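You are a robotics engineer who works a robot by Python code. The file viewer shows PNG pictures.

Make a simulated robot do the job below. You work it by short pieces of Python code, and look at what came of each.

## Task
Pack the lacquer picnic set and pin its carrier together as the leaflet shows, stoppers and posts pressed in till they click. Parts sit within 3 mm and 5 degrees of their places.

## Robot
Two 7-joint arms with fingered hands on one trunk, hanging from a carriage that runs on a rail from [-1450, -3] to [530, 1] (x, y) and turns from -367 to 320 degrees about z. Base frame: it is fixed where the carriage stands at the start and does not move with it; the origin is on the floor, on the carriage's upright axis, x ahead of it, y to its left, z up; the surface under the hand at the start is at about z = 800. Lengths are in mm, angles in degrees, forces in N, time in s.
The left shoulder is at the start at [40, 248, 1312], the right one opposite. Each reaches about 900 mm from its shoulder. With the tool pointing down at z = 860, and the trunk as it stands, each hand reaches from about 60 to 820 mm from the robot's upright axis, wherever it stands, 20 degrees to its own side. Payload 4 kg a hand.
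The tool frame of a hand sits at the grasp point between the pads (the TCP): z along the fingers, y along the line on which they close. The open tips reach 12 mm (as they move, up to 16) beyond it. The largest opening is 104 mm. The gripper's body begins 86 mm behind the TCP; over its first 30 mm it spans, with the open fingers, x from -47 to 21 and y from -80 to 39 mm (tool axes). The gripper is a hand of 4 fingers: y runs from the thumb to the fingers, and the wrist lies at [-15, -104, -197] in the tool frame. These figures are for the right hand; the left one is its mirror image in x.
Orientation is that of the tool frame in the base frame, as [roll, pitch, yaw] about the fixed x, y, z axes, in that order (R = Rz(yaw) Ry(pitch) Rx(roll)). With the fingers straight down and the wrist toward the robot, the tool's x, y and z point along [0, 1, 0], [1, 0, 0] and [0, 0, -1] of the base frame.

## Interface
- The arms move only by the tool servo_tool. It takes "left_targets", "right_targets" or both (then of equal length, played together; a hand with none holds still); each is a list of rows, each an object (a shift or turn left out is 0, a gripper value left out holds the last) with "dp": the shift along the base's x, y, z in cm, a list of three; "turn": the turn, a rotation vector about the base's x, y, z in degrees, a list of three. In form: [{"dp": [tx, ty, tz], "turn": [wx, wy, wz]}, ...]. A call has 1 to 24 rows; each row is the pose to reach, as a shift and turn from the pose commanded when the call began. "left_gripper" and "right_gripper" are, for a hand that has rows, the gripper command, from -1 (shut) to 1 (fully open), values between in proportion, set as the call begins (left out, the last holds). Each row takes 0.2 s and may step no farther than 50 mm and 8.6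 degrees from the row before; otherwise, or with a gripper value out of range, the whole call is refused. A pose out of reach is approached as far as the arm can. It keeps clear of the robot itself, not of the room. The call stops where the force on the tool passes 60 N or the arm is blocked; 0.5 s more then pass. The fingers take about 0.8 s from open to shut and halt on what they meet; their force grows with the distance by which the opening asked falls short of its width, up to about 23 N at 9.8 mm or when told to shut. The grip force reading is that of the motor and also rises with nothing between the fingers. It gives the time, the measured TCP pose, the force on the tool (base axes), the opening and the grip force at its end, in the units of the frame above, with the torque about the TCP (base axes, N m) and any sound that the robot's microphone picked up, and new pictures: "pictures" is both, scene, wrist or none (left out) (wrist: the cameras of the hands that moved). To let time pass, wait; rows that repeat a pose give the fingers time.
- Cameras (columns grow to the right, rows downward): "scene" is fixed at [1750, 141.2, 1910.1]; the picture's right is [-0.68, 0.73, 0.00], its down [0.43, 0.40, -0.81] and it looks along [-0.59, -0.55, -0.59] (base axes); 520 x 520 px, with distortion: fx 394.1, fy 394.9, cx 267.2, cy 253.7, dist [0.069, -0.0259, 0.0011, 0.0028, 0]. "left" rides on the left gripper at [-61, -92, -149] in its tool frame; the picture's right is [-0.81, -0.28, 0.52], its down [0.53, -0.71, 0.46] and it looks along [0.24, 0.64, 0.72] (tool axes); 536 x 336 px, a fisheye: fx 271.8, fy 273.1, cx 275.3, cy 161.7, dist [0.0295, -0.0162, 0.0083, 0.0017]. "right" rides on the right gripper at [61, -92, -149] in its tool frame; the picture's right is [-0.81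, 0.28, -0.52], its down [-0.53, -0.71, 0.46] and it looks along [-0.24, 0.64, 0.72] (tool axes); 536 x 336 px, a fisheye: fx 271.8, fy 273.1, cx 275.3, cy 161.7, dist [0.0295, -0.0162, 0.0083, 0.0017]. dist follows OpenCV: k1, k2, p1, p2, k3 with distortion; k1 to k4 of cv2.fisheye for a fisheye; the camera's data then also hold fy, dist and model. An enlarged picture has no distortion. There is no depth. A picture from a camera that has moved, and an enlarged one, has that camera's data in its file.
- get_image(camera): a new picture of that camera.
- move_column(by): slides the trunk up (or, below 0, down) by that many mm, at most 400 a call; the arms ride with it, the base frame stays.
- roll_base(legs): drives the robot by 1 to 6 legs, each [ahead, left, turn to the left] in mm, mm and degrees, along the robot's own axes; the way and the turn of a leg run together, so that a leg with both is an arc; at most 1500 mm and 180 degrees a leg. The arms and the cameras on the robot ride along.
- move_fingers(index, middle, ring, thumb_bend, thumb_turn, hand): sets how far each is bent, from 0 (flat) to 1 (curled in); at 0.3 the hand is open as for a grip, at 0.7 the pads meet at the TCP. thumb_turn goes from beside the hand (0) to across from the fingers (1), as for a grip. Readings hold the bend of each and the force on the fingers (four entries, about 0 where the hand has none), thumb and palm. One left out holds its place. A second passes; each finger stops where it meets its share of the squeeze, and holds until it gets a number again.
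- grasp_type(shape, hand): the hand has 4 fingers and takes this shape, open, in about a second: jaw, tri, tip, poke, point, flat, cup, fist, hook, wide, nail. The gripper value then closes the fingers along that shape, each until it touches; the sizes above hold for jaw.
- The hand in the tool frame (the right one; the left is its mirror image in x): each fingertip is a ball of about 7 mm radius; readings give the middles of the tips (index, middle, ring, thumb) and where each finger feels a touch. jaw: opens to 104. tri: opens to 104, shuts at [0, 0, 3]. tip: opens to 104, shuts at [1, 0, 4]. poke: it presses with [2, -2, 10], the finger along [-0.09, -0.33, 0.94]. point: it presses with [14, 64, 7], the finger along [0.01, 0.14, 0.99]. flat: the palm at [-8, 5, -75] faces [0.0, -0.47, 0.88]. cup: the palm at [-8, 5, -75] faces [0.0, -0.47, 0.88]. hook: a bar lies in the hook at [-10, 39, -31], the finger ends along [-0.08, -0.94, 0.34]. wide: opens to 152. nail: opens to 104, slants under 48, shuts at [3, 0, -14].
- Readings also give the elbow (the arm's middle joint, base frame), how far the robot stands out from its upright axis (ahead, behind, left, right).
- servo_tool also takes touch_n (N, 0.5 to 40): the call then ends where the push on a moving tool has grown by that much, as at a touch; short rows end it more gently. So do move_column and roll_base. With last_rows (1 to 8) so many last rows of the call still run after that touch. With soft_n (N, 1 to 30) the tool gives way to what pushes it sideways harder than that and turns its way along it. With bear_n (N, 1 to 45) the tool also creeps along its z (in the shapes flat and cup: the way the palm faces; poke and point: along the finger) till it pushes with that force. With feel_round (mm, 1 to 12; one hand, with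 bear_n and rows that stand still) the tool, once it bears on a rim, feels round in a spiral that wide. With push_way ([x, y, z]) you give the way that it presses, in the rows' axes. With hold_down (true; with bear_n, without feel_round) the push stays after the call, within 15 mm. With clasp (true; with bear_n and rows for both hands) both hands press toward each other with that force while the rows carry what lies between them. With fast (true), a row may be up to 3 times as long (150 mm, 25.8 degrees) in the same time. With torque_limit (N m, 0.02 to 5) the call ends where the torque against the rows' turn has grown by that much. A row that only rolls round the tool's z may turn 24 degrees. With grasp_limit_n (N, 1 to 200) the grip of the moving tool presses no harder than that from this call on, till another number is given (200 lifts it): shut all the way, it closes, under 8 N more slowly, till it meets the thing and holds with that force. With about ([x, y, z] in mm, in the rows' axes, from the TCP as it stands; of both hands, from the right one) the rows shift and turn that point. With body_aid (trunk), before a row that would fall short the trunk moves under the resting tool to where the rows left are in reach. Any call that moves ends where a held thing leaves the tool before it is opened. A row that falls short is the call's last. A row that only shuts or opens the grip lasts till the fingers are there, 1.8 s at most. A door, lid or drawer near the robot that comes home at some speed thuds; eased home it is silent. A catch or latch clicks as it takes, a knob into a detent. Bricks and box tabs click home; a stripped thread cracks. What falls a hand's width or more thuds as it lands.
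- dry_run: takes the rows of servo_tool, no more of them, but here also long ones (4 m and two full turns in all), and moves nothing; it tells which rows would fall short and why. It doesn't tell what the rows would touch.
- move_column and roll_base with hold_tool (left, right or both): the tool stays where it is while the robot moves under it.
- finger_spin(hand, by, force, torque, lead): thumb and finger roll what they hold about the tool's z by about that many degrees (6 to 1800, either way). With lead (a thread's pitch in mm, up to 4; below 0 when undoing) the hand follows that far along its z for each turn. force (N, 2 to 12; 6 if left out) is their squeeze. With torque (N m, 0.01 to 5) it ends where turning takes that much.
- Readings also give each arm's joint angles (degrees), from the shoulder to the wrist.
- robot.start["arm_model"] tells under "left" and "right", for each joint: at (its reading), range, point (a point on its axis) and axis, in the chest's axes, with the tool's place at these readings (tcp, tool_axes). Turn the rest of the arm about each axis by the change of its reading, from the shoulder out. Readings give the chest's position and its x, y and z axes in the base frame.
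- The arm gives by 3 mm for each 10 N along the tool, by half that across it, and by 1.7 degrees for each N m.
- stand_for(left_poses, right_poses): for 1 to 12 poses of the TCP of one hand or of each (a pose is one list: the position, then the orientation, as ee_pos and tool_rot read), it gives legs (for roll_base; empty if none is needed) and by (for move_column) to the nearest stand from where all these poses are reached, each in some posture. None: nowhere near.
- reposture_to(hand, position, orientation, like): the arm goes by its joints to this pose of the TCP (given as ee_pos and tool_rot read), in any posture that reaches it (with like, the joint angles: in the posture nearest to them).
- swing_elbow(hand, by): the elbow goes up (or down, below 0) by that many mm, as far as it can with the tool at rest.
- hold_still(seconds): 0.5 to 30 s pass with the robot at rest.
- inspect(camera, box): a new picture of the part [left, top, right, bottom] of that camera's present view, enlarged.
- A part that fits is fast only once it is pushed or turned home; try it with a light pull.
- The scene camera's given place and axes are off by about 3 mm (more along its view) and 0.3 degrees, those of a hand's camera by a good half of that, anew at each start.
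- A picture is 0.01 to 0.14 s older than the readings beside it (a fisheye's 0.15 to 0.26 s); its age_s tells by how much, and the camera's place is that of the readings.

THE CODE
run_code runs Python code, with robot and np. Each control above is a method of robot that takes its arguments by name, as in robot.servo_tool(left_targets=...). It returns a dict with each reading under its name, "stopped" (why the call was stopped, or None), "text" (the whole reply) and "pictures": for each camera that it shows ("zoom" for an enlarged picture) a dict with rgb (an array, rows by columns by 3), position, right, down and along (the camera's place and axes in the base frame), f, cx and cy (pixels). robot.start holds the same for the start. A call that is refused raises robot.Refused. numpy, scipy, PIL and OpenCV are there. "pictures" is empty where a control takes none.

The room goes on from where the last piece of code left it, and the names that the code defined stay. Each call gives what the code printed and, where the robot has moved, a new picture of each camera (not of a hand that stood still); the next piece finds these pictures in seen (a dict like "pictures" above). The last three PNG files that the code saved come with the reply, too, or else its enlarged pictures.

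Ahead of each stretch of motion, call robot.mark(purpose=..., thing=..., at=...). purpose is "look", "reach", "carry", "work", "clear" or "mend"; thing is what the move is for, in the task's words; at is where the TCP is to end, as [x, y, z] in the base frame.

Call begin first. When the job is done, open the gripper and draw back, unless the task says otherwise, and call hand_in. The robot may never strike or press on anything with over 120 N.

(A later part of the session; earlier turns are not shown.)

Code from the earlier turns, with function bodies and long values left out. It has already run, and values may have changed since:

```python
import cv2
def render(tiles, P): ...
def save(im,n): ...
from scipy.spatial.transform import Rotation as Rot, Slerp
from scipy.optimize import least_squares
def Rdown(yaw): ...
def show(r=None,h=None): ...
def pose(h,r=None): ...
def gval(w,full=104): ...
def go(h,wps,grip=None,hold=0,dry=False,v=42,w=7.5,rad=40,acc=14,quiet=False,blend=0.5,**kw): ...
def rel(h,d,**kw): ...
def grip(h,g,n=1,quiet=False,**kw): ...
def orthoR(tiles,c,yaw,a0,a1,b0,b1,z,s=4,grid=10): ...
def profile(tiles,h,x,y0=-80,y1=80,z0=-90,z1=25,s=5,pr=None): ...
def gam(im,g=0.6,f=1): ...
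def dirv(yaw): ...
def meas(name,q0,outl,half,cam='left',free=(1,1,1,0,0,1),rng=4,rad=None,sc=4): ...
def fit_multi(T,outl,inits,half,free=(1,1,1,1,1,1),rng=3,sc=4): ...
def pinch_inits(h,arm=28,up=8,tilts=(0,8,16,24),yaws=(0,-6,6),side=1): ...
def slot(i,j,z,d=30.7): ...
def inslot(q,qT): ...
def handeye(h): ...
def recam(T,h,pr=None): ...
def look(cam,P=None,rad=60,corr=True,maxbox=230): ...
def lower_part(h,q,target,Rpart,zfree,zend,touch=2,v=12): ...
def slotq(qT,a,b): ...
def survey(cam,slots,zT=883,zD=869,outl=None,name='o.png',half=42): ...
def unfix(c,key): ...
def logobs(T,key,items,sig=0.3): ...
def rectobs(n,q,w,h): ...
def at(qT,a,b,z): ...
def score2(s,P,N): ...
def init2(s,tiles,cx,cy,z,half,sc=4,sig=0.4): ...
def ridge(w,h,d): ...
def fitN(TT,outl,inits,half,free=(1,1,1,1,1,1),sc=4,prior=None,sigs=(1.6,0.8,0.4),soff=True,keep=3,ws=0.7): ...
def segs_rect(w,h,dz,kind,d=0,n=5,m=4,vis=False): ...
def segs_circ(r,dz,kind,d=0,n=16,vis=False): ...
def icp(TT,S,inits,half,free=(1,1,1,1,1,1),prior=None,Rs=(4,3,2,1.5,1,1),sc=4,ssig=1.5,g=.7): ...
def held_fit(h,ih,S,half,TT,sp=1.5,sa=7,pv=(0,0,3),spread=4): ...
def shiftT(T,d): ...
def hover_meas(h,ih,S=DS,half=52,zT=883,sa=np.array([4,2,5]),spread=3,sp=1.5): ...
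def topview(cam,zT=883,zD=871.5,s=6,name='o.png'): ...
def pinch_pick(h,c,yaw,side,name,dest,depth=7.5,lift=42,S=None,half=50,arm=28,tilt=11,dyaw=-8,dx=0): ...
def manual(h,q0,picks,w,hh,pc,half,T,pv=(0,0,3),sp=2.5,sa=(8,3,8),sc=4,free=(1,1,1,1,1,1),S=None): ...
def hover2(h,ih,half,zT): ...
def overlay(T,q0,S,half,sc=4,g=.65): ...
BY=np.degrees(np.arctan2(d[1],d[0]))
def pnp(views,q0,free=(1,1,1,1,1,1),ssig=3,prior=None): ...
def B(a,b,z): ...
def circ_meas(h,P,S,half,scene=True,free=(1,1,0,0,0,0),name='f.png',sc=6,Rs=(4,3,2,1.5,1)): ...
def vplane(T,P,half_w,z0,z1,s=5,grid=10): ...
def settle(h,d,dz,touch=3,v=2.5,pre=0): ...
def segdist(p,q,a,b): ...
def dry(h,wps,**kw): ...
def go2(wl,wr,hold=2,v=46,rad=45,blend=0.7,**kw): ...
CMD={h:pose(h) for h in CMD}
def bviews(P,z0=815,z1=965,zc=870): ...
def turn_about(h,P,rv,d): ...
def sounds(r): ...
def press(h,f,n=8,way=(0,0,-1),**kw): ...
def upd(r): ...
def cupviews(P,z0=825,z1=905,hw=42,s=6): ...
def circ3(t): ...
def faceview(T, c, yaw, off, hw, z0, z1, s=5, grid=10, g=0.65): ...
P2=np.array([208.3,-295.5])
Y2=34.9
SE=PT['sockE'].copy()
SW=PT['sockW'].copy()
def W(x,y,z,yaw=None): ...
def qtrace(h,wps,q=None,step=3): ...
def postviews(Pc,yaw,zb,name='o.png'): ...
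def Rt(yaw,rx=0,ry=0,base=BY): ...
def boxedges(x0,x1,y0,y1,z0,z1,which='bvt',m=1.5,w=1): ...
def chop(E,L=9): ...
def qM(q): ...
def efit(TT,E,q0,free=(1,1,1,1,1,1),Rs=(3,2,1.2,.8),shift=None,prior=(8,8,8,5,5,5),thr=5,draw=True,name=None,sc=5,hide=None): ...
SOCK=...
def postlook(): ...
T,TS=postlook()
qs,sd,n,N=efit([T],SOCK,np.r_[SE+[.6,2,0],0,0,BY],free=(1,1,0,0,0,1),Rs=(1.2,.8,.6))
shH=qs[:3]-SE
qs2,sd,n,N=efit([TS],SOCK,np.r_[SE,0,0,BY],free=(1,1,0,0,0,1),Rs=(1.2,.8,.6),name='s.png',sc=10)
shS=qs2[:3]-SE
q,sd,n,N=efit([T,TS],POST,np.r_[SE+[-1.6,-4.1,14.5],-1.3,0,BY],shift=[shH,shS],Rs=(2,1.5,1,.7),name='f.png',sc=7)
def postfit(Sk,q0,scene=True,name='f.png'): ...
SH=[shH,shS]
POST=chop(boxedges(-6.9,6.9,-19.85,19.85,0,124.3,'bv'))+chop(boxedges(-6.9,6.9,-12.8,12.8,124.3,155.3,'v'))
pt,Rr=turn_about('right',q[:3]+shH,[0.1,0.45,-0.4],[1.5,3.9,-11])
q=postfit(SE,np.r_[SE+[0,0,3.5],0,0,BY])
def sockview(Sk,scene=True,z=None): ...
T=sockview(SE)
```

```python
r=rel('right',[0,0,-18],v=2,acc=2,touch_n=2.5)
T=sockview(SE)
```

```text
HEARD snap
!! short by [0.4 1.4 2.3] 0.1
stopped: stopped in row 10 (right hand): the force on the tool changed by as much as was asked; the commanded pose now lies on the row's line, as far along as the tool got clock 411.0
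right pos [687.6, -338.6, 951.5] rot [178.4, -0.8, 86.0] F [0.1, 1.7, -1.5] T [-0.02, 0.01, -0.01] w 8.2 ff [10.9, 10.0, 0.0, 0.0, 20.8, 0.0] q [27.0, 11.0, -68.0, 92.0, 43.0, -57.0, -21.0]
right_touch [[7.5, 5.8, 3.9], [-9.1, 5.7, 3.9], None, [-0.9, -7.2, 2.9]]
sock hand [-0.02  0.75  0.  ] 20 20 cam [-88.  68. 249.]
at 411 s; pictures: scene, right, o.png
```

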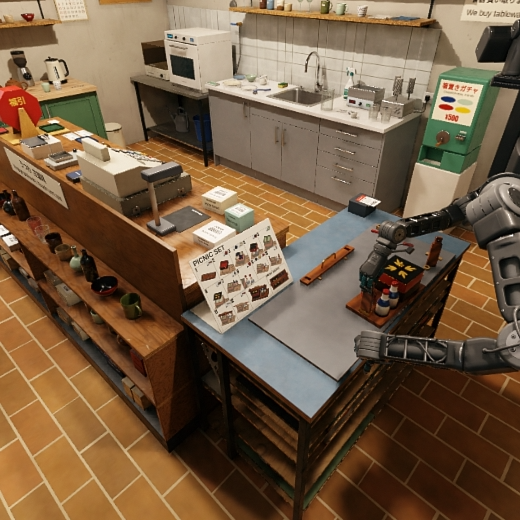

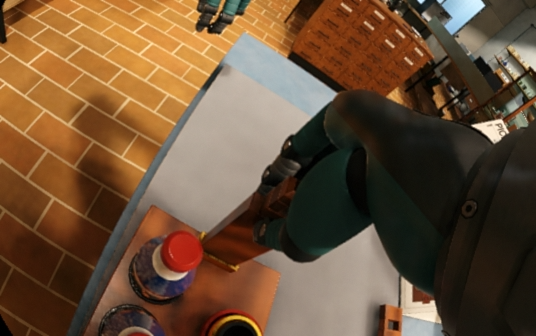

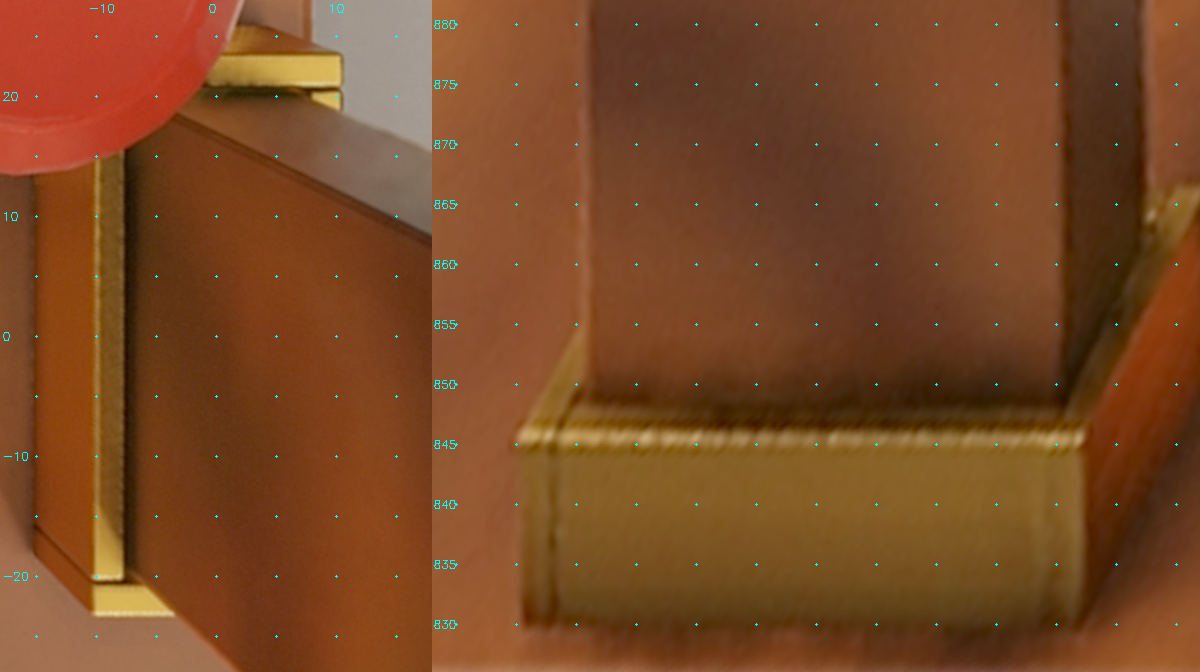

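```python
robot.mark(purpose='work',thing='post 1',at=[688,-339,951])
r=press('right',8,n=4);print(r['right_mean force'])
r=rel('right',[0,0,8],v=1.5,acc=1.5,touch_n=10.5,quiet=True);show(r,'right')
r=upd(robot.hold_still(seconds=0.5));print(r['right_force'],r['right_ee_pos'])
T=sockview(SE)
```

```text
stopped: None clock 412.1
right pos [686.9, -338.6, 950.5] rot [178.1, -0.8, 86.1] F [-0.8, 3.6, 8.2] T [0.01, 0.0, 0.02] w 8.5 ff [11.1, 10.3, 0.0, 0.0, 23.2, 0.1] q [27.0, 11.0, -68.0, 92.0, 43.0, -56.0, -21.0]
right_touch [[8.9, 5.0, 3.5], [-8.8, 5.8, 3.4], None, [-0.6, -8.7, 2.6]]
[]
[-1.75, 2.79, 7.22]
HEARD pop
stopped: None clock 413.8
right pos [685.3, -340.5, 954.8] rot [178.3, -0.7, 86.0] F [0.7, -1.3, 0.1] T [0.01, -0.05, 0.04] w 7.9 ff [10.6, 10.0, 0.0, 0.0, 20.3, 0.0] q [27.0, 11.0, -68.0, 93.0, 43.0, -57.0, -20.0]
right_touch [[7.7, 6.0, 4.1], [-8.5, 6.1, 4.8], None, [-0.9, -7.9, 3.3]]
[0.1, -0.4, -0.1] [685.8, -340.2, 954.3]
sock hand [-1.17  0.1   0.  ] 21 21 cam [-90.  66. 252.]
at 414 s; pictures: scene, o.png
```

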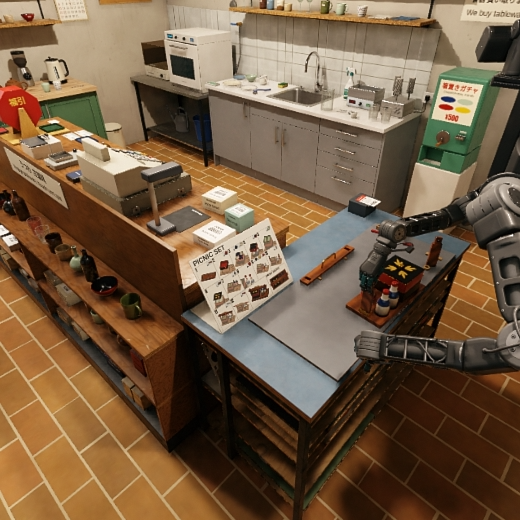

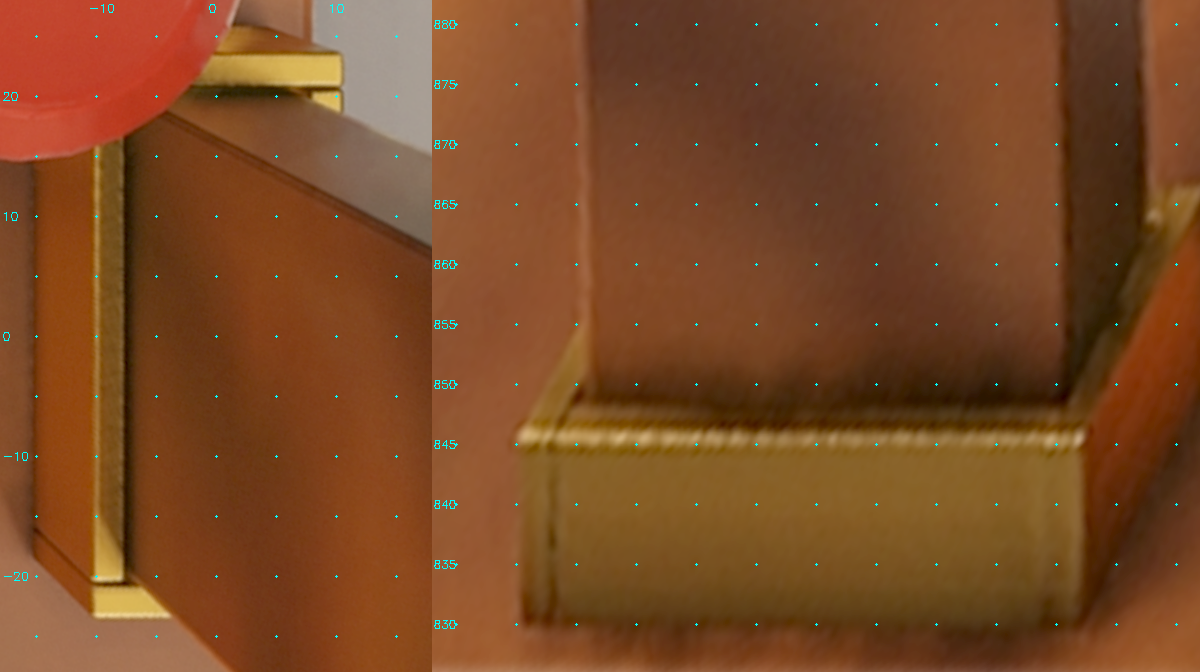

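```python
robot.mark(purpose='mend',thing='post 1',at=[687,-340,951])
CMD['right']=pose('right')
r=rel('right',[0.5,0,7],v=3.5,acc=3.5,quiet=True,blend=1.0);show(r,'right')
r=rel('right',[0,0,-14],v=2,acc=2,touch_n=7)
```

```text
stopped: None clock 415.4
right pos [688.3, -340.5, 960.8] rot [178.3, -0.8, 85.9] F [0.8, 1.0, -0.8] T [-0.01, 0.05, 0.0] w 7.9 ff [10.5, 10.1, 0.1, 0.0, 20.4, 0.0] q [28.0, 11.0, -68.0, 94.0, 43.0, -58.0, -20.0]
right_touch [[8.7, 6.1, 4.1], [-8.7, 5.6, 4.4], None, [-1.1, -9.2, 2.8]]
HEARD snap
stopped: None clock 417.2
right pos [687.3, -340.2, 950.7] rot [178.2, -0.8, 86.0] F [-1.6, 1.3, 6.0] T [0.0, 0.01, -0.02] w 8.0 ff [10.4, 10.1, 0.0, 0.0, 22.5, 0.0] q [27.0, 11.0, -68.0, 92.0, 43.0, -56.0, -21.0]
right_touch [[7.9, 5.2, 3.2], [-8.5, 6.2, 3.7], None, [-0.8, -7.5, 3.5]]
at 417 s; pictures: scene, right
```

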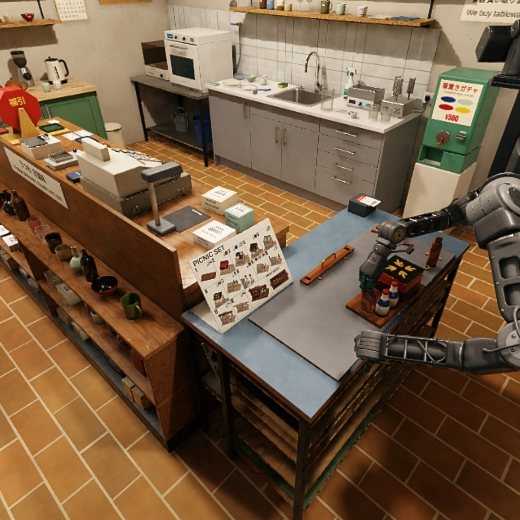

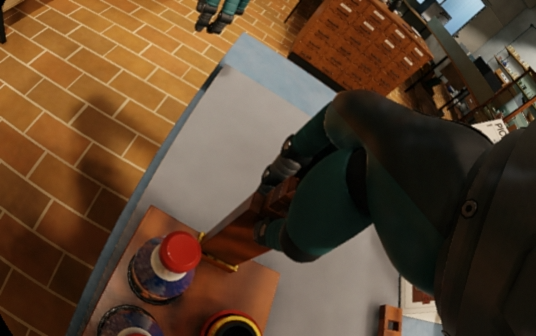

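```python
robot.mark(purpose='work',thing='post 1',at=[687,-340,952])
r=press('right',2.0,n=7,way=(0,0,1));print(r['right_mean force'],r['right_force'])
```

```text
HEARD pop
stopped: None clock 418.9
right pos [688.3, -339.9, 956.4] rot [178.3, -0.8, 85.9] F [0.5, -0.1, -0.8] T [-0.03, 0.04, 0.01] w 7.8 ff [10.0, 10.3, 0.1, 0.0, 20.5, 0.0] q [27.0, 11.0, -68.0, 93.0, 42.0, -57.0, -20.0]
right_touch [[9.0, 5.6, 3.9], [-9.2, 6.9, 3.9], None, [-1.2, -8.5, 3.3]]
['heard: pop']
[-0.08, 0.01, -0.45] [0.5, -0.1, -0.8]
at 419 s; pictures: scene, right
```

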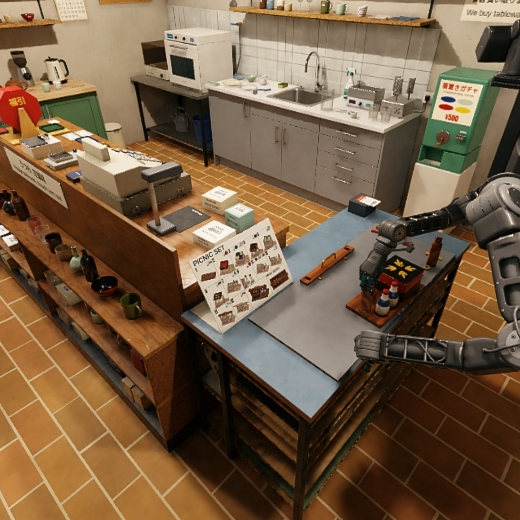

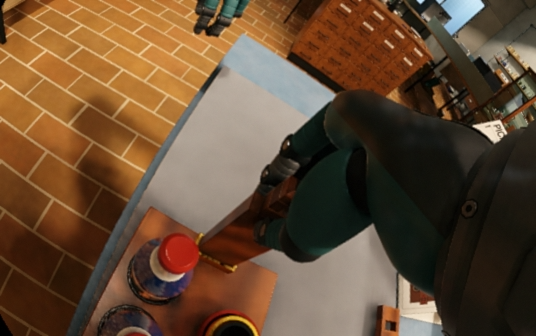

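```python
robot.mark(purpose='mend',thing='post 1',at=[687,-340,950])
CMD['right']=pose('right')
r=rel('right',[-0.5,0,5],v=2.5,acc=2.5,quiet=True,blend=1.0);show(r,'right')
r=rel('right',[0,0,-14],v=2,acc=2,touch_n=7)
r=press('right',16,n=6);print(r['right_mean force'])
T,TS=postlook()
save(np.hstack([faceview(TS,SE+SH[1],BY,7,34,900,1010,7,5),faceview(T,SE+SH[0],BY,-7,34,900,1010,7,5)]),'o.png')
```

```text
stopped: None clock 419.7
right pos [688.1, -337.6, 961.4] rot [178.2, -0.8, 85.9] F [0.0, -0.3, -0.7] T [0.01, -0.01, -0.02] w 8.6 ff [10.4, 10.3, 0.0, 0.0, 20.6, 0.1] q [27.0, 11.0, -68.0, 94.0, 42.0, -58.0, -20.0]
right_touch [[9.0, 4.8, 4.5], [-9.1, 6.2, 3.8], None, [-0.7, -8.1, 1.4]]
HEARD snap
!! short by [-0.5 -2.4  3.6] 0.1
stopped: stopped in row 8 (right hand): the force on the tool changed by as much as was asked; the commanded pose now lies on the row's line, as far along as the tool got clock 422.2
right pos [687.6, -340.0, 951.0] rot [178.2, -0.8, 86.0] F [-1.4, -0.2, 1.2] T [-0.01, -0.01, 0.01] w 9.1 ff [10.4, 10.1, 0.0, 0.0, 21.3, 0.1] q [27.0, 11.0, -68.0, 92.0, 43.0, -56.0, -21.0]
right_touch [[9.4, 4.4, 2.8], [-8.7, 6.4, 3.5], None, [-1.0, -8.6, 1.6]]
stopped: None clock 423.6
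right pos [686.8, -339.8, 948.8] rot [178.1, -0.6, 86.1] F [-3.8, 4.0, 14.5] T [0.01, 0.07, 0.04] w 9.0 ff [11.1, 10.3, 0.0, 0.0, 24.4, 0.0] q [27.0, 11.0, -68.0, 92.0, 43.0, -56.0, -21.0]
right_touch [[9.1, 4.4, 3.2], [-9.3, 5.2, 2.3], None, [0.1, -8.1, 1.8]]
[]
[-2.83, 3.01, 13.2]
at 424 s; pictures: scene, right, o.png
```

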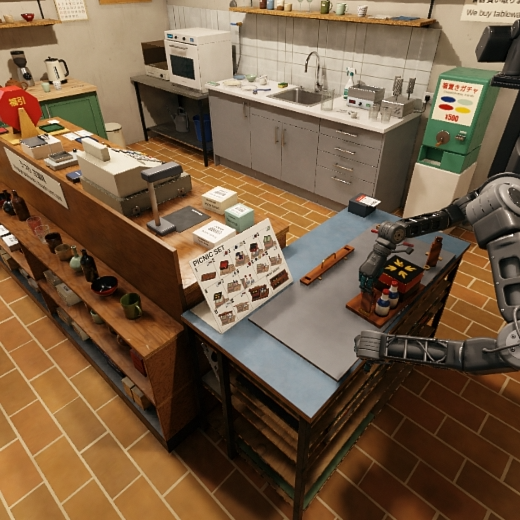

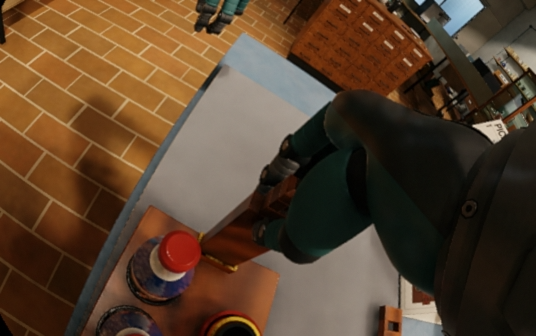

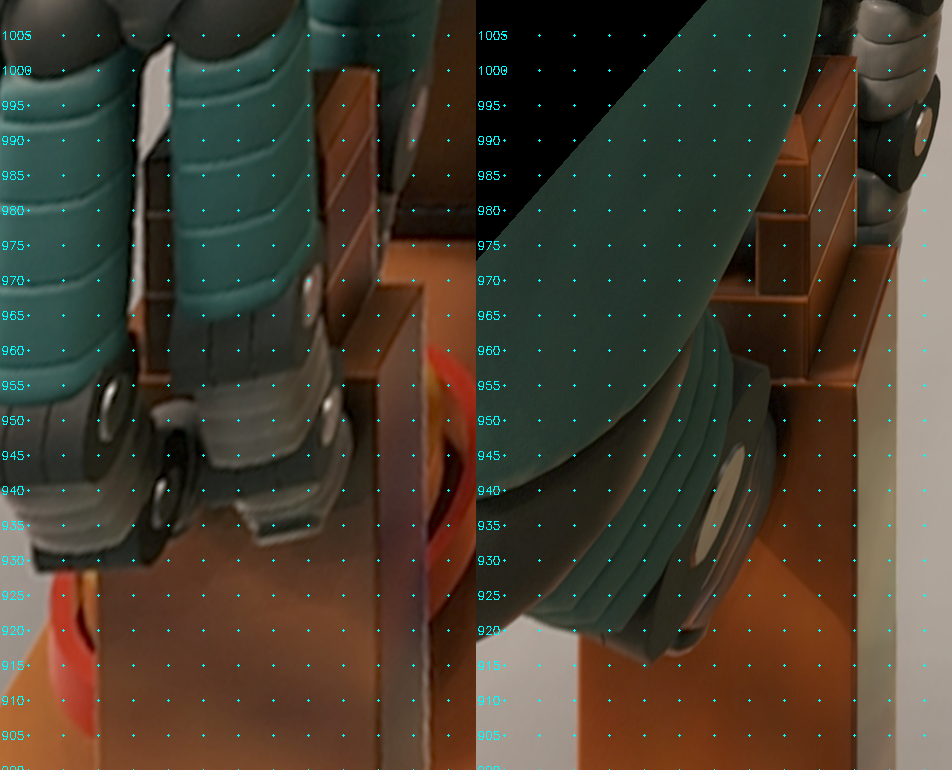

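```python
robot.mark(purpose='work',thing='post 1',at=[687,-340,952])
def step(h,d,n=2,still=3):
    rows=[{'dp':list(np.array(d)*(k+1)/n/10)} for k in range(n)];rows+=[rows[-1]]*still
    r=upd(robot.servo_tool(**{h+'_targets':rows}));CMD[h]=pose(h);print(r[h+'_ee_pos'],r.get(h+'_mean force'),r['stopped']);return r
r=step('right',[0,0,5.0],n=3)
for i in range(5):
    f=r['right_mean force'][2]
    if f<-2.0 or 'heard' in r: break
    r=step('right',[0,0,float(np.clip((f+2.4)/3.0,0.5,1.5))],n=1)
```

```text
[688.3, -339.1, 950.8] [-0.93, 0.29, 6.08] None
[688.1, -338.9, 951.0] [0.61, -0.59, 2.28] None
[688.1, -339.0, 951.2] [0.47, -0.16, 0.26] None
[688.8, -340.3, 951.4] [0.25, -0.53, -1.93] None
[689.0, -340.4, 951.4] [-0.67, 1.14, -2.47] None
at 429 s; pictures: scene
```

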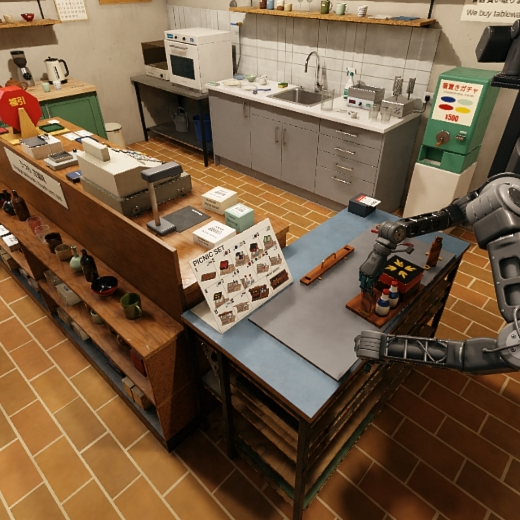

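```python
robot.mark(purpose='clear',thing='post 1',at=[688,-340,1025])
r=grip('right',gval(40),quiet=True);print(r['right_gripper_width'],r['right_finger forces'],r['right_force'])
CMD['right']=pose('right');p0=CMD['right'][0]
robot.mark(purpose='reach',thing='post 2',at=[208,-295,931])
c=[(p0+[0,0,85],Rdown(86)),W(450,-390,1035,95),W(270,-330,1025,118),W(*P2,996,Y2+90)]
if dry('right',c): r=go('right',c,hold=3,v=42,rad=30)
print(CMD['right'][0])
T,T0=postviews(P2,Y2,812.4)
TS=look('scene',np.r_[P2,965],50,maxbox=80);TE=look('scene',np.r_[SE[:2],965],40,maxbox=70)
save(np.hstack([faceview(TS,P2,Y2,7,40,925,1010,6),faceview(TE,SE+SH[1],BY,7,40,925,1010,6)]),'v.png')
```

```text
40.6 [0.0, 0.1, 0.0, 0.1, 0.0, 0.0] [-0.1, -0.2, -0.6]
stopped: None clock 434.0
right pos [208.1, -292.7, 995.6] rot [-179.9, 0.0, 124.8] F [0.3, -0.1, -0.4] T [0.0, 0.01, -0.02] w 40.6 ff [0.0, 0.0, 0.0, 0.0, 0.0, 0.1] q [10.0, 79.0, -45.0, 113.0, 104.0, -69.0, -105.0]
[ 208.2 -294.1  995.8]
at 434 s; pictures: scene, right, o.png, v.png
```

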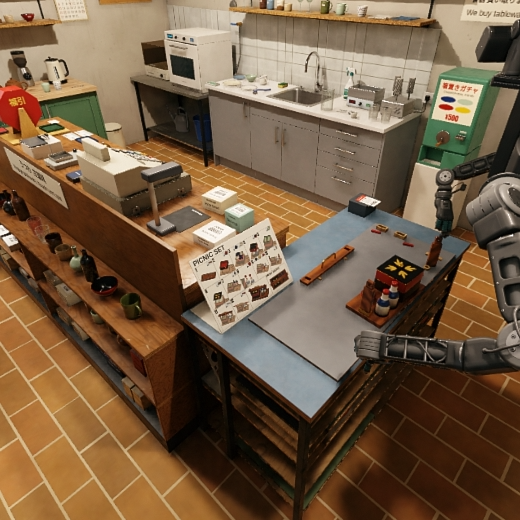

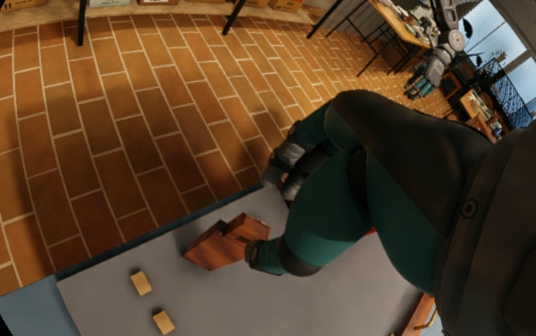

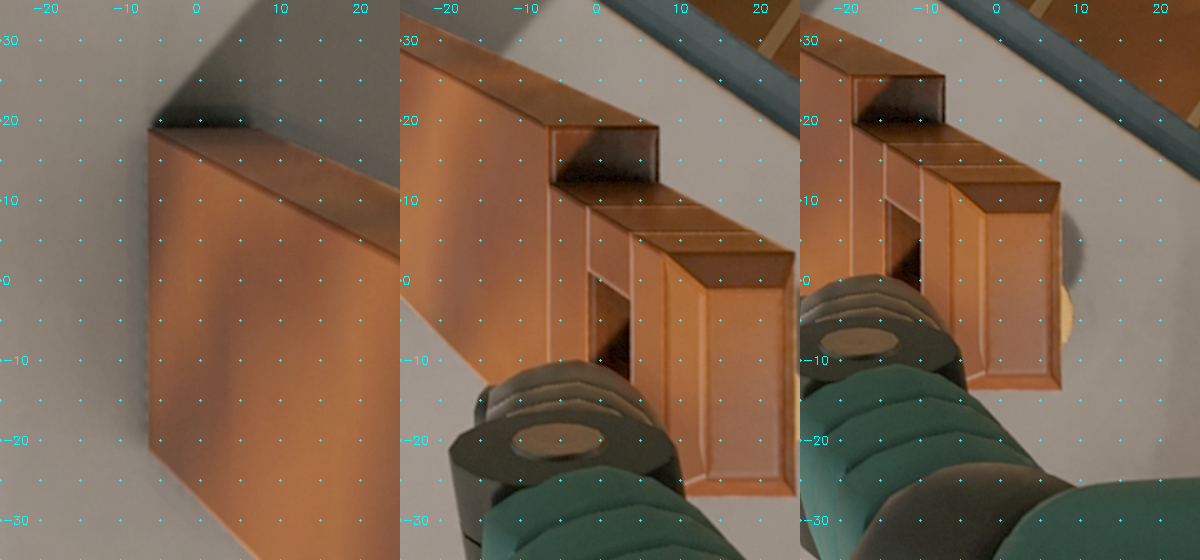

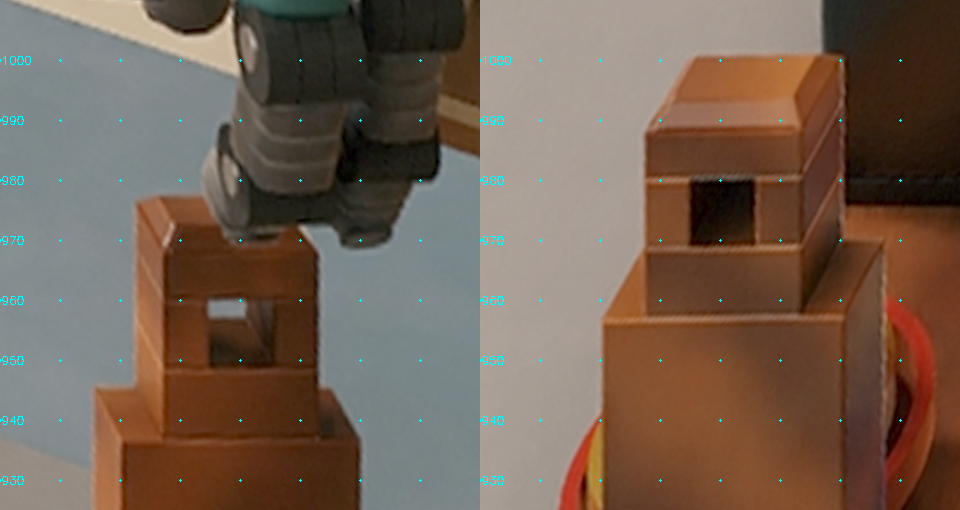

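```python
av=dirv(Y2)[:2];bv=np.array([-av[1],av[0]])
G=P2+av*1.2+bv*(-0.8)+np.array([0,0.7])
r=go('right',[W(*G,975,Y2+90),W(*G,930.5)],v=18,acc=8,rad=8,hold=2,grip=gval(29));print(CMD['right'][0],r['right_fingertips'])
T,T0=postviews(CMD['right'][0][:2],Y2,812.4)
```

```text
stopped: None clock 435.6
right pos [207.9, -295.2, 931.8] rot [-179.9, 0.0, 124.8] F [0.0, 0.7, 1.1] T [0.0, -0.02, 0.02] w 28.1 ff [0.2, 0.0, 0.0, 0.0, 0.1, 0.1] q [10.0, 70.0, -47.0, 103.0, 99.0, -68.0, -109.0]
[ 208.82094947 -294.98477323  931.15      ] [[8.4, 20.7, 4.1], [-9.1, 21.7, 3.6], [-25.5, -7.7, -55.9], [0.5, -21.4, 3.6]]
at 436 s; pictures: scene, right, o.png
```

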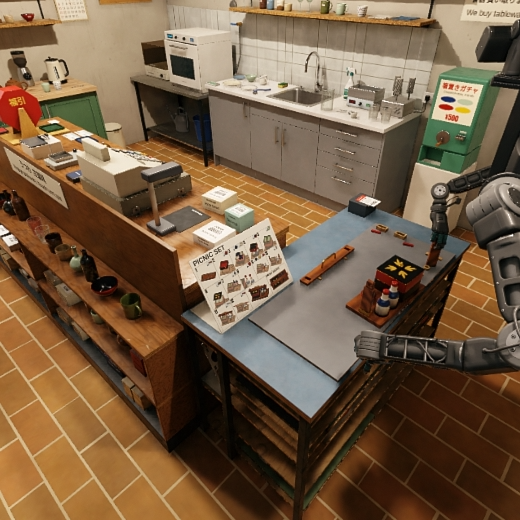

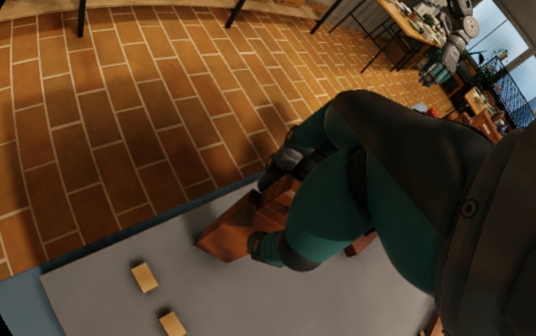

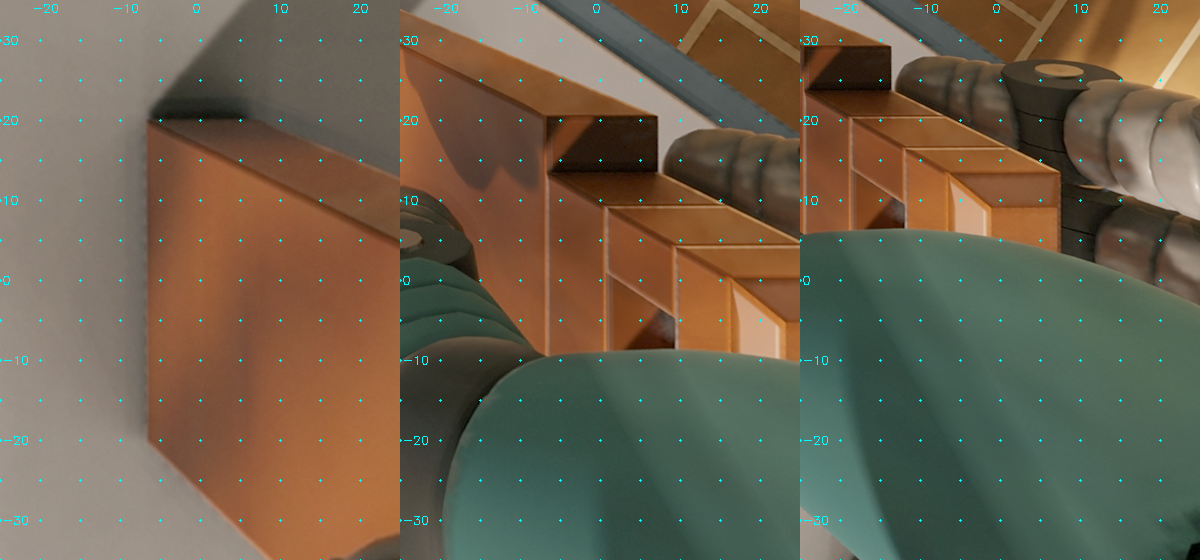

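```python
r=grip('right',-1,grasp_limit_n=22,quiet=True)
r=grip('right',-1,n=3)
T,T0=postviews(CMD['right'][0][:2],Y2,812.4,'v.png')
if r['right_touch'][0] and r['right_touch'][1] and r['right_touch'][3] and r['right_gripper_width']>6:
    robot.mark(purpose='carry',thing='post 2',at=[387,-322,951])
    RW=Rt(86.3,0.3,-1.7)
    p0=CMD['right'][0]
    wps=[(p0+[0,0,52],None),(np.array([345,-319,984.]),RW),(np.array([SW[0]-1.5,SW[1],979.]),RW)]
    if dry('right',wps): r=go('right',wps,hold=3,v=28,acc=7,rad=25)
    T=sockview(SW,scene=False)
    T,TS=postlook()
    save(np.hstack([gam(orthoR(T,SW+SH[0],BY+.2,-25,25,-35,35,z,8,5)) for z in (860.5,860.5+124.2,860.5+155.2)]+[faceview(TS,SW,BY,7,35,940,1010,8,5)]),'f.png')
```

```text
stopped: None clock 437.8
right pos [208.2, -295.1, 932.0] rot [180.0, 0.0, 124.8] F [0.7, -0.3, 1.5] T [0.04, -0.03, -0.03] w 5.7 ff [11.6, 10.7, 0.1, 0.0, 21.9, 0.0] q [10.0, 70.0, -47.0, 103.0, 99.0, -68.0, -109.0]
right_touch [[8.3, 4.5, 4.4], [-7.9, 4.9, 4.0], None, [-0.1, -8.8, 2.3]]
 tips [[8.9, 9.8, 3.6], [-7.1, 10.4, 4.1], [-24.3, -6.2, -64.1], [-0.3, -13.4, 3.4]] gf 21.8
at 438 s; pictures: scene, right, v.png
```

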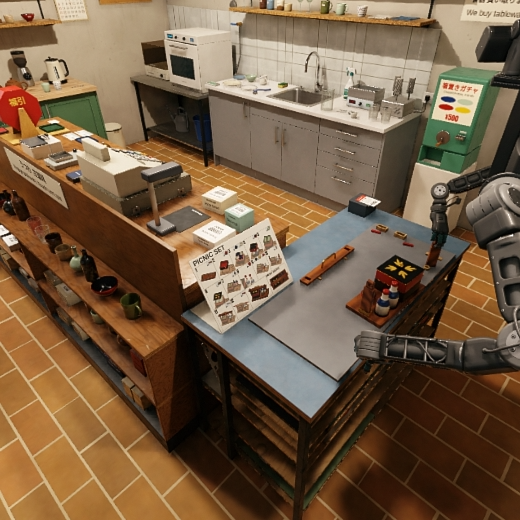

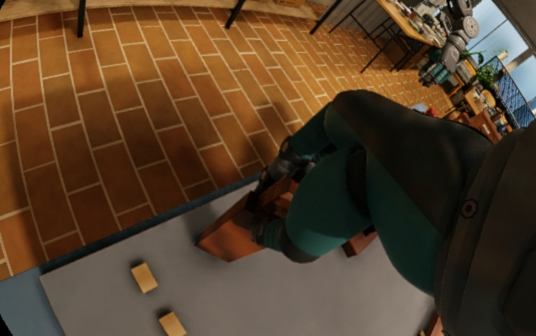

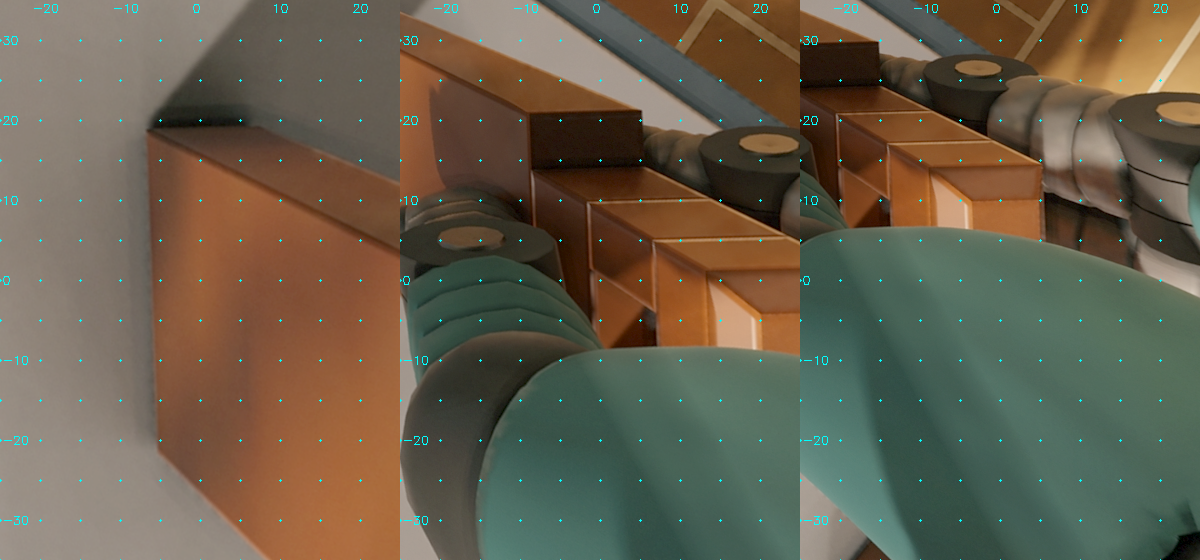

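```python
robot.mark(purpose='carry',thing='post 2',at=[387,-322,951])
RW=Rt(85.0,0.6,0.8)
p0=CMD['right'][0]
wps=[(p0+[0,0,52],None),(np.array([345,-319,984.]),RW),(np.array([SW[0]-1.5,SW[1]-0.8,979.]),RW)]
if dry('right',wps): r=go('right',wps,hold=3,v=28,acc=7,rad=25)
T=sockview(SW,scene=False)
T,TS=postlook()
save(np.hstack([gam(orthoR(T,SW+SH[0],BY+.2,-25,25,-35,35,z,8,5)) for z in (860,860+124.2,860+155.2)]+[faceview(TS,SW,BY,7,35,940,1010,8,5)]),'f.png');print(CMD['right'][0])
```

```text
stopped: None clock 440.9
right pos [384.9, -324.0, 979.8] rot [-179.1, -0.6, 85.4] F [0.4, 0.0, -1.0] T [-0.01, -0.02, 0.0] w 5.7 ff [11.5, 9.5, 0.1, 0.1, 21.0, 0.1] q [13.0, 60.0, -50.0, 122.0, 69.0, -50.0, -41.0]
right_touch [[8.9, 5.4, 3.8], [-7.5, 5.2, 3.3], None, [1.1, -8.5, 2.8]]
cam differs from CMD [ 1.3  2.8 -0.1] 0.33
sock hand [-1.43  1.61  0.  ] 17 17 cam [-83.  65. 281.]
cam differs from CMD [ 1.3  2.8 -0.1] 0.33
cam differs from CMD [ 1.3  2.8 -0.1] 0.33
cam differs from CMD [ 1.3  2.8 -0.1] 0.33
[ 385.26907142 -323.62309693  979.4       ]
at 441 s; pictures: scene, right, o.png, f.png
```

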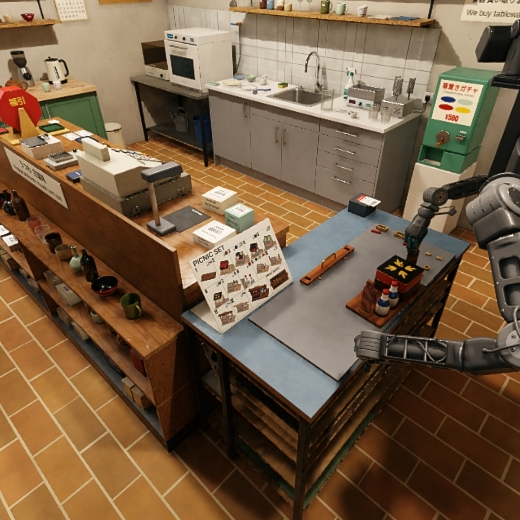

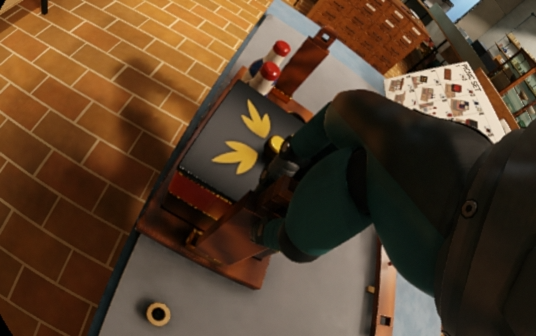

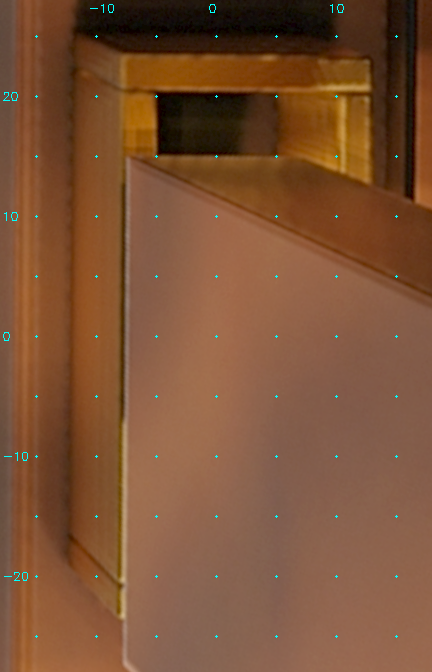

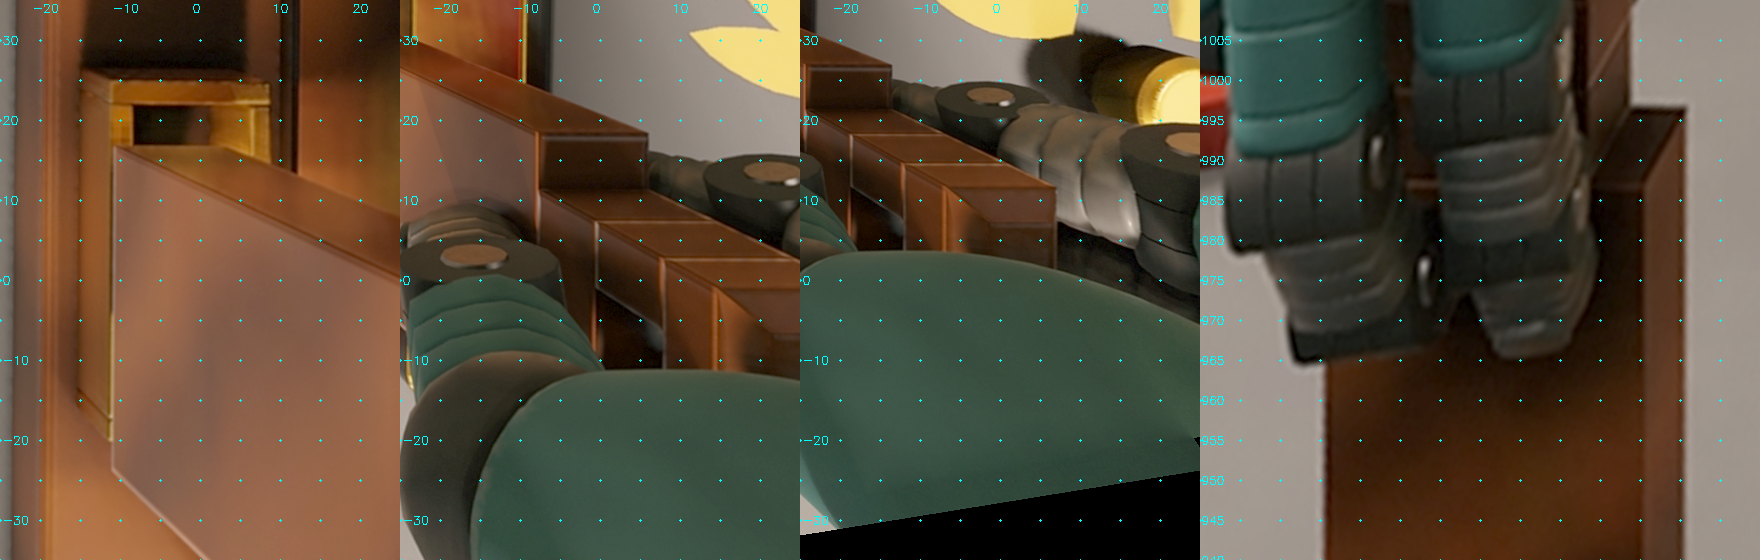

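```python
def sockview(Sk,scene=True):
    T=look('right',Sk+[0,0,3],34,maxbox=110)
    print('cam',np.round(T[0]['position']-Sk))
    return T
def wview(zb):
    T,TS=postlook();c=SW+np.array([1.2,1.4,0])
    save(gam(orthoR(T,c,BY,-18,18,-28,28,848,14,5)),'o.png')
    save(np.hstack([gam(orthoR(T,c,BY,-20,20,-5,30,z,10,5)) for z in (zb,zb+124.2)]+[faceview(TS,SW,BY,7,35,zb+105,zb+140,10,5)[:350]]),'f.png');print(CMD['right'][0],np.round(T[0]['position']-SW));return T
pb=CMD['right'][0]+np.array([-3.5,-0.5,-119.5])
pt,Rr=turn_about('right',pb,[0.6,-1.4,0],[6.1,1.9,-7.5])
r=go('right',[(pt,Rr)],v=4,acc=3,hold=2,blend=0.3)
T=wview(852)
```

```text
stopped: None clock 442.0
right pos [389.7, -323.2, 972.1] rot [179.5, -1.4, 85.6] F [-0.7, -0.7, 0.2] T [0.0, 0.03, 0.01] w 5.6 ff [12.3, 9.0, 0.0, 0.0, 21.3, 0.0] q [12.0, 59.0, -51.0, 120.0, 71.0, -49.0, -43.0]
right_touch [[8.7, 3.9, 3.8], [-7.1, 4.0, 3.8], None, [1.2, -9.5, 3.4]]
[ 388.82385953 -323.04237805  971.993966  ] [-83.  64. 272.]
at 442 s; pictures: scene, right, o.png, f.png
```

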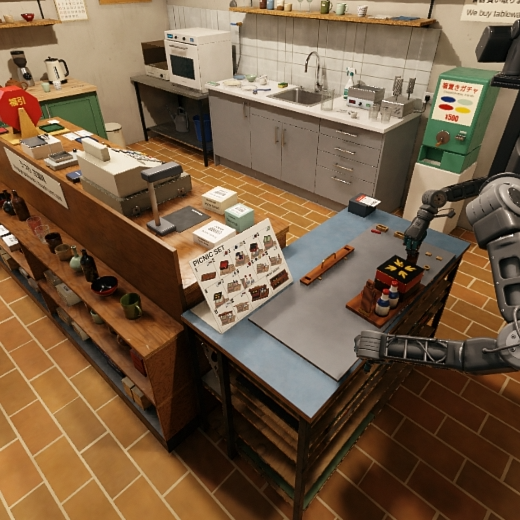

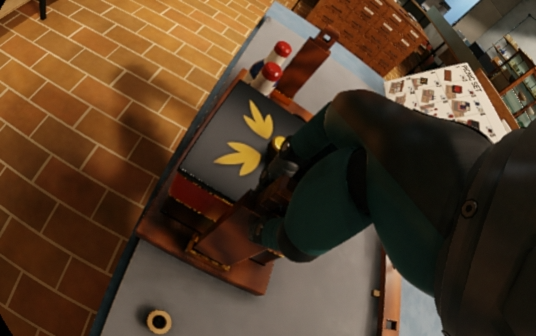

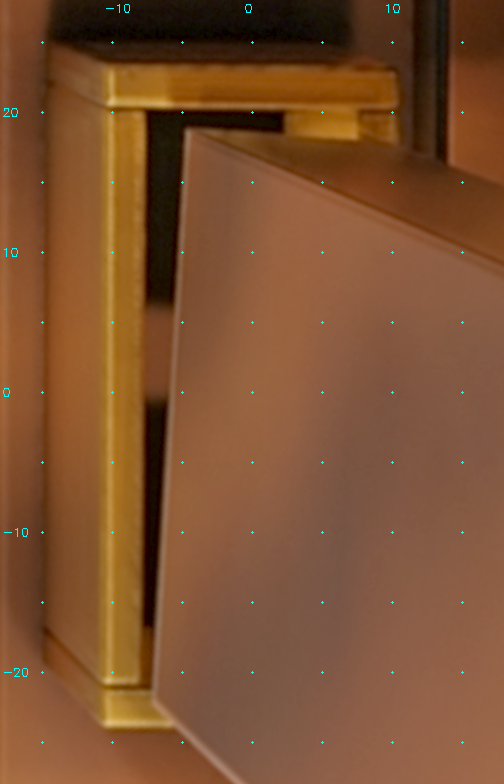

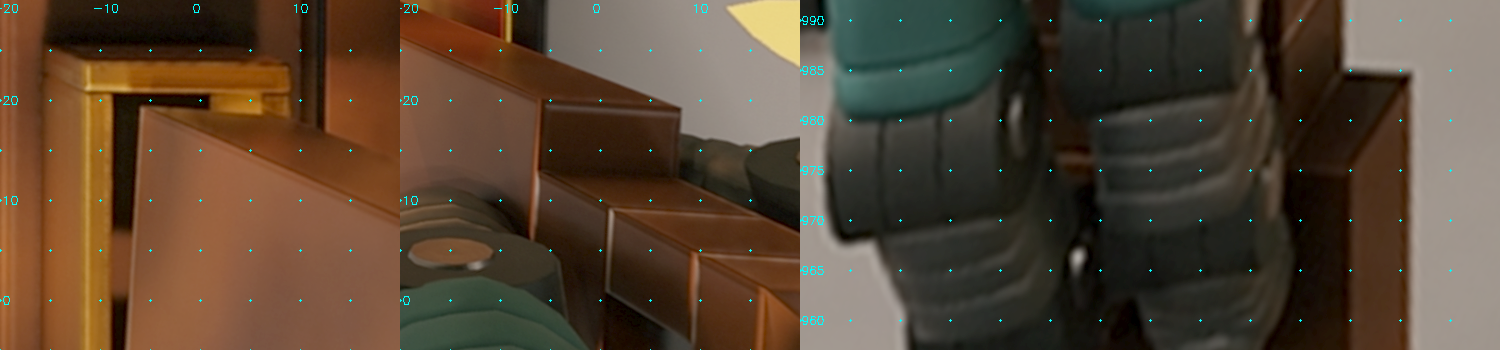

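```python
pb=CMD['right'][0]+np.array([-1,0.5,-120])
pt,Rr=turn_about('right',pb,[0,0,2.8],[-0.3,0.4,-0.8])
r=go('right',[(pt,Rr)],v=2,acc=2,w=1.5,hold=2,blend=0.3)
T=wview(851)
```

```text
stopped: None clock 443.1
right pos [388.9, -323.5, 971.3] rot [179.6, -1.2, 88.1] F [0.4, -0.5, 0.2] T [0.02, 0.0, -0.01] w 5.6 ff [11.8, 9.8, 0.1, 0.0, 21.5, 0.0] q [13.0, 58.0, -51.0, 119.0, 73.0, -50.0, -46.0]
right_touch [[9.0, 4.9, 3.9], [-6.4, 4.3, 4.6], None, [2.0, -9.4, 2.8]]
[ 388.65296338 -322.86505194  971.2257762 ] [-86.  60. 271.]
at 443 s; pictures: scene, o.png, f.png
```

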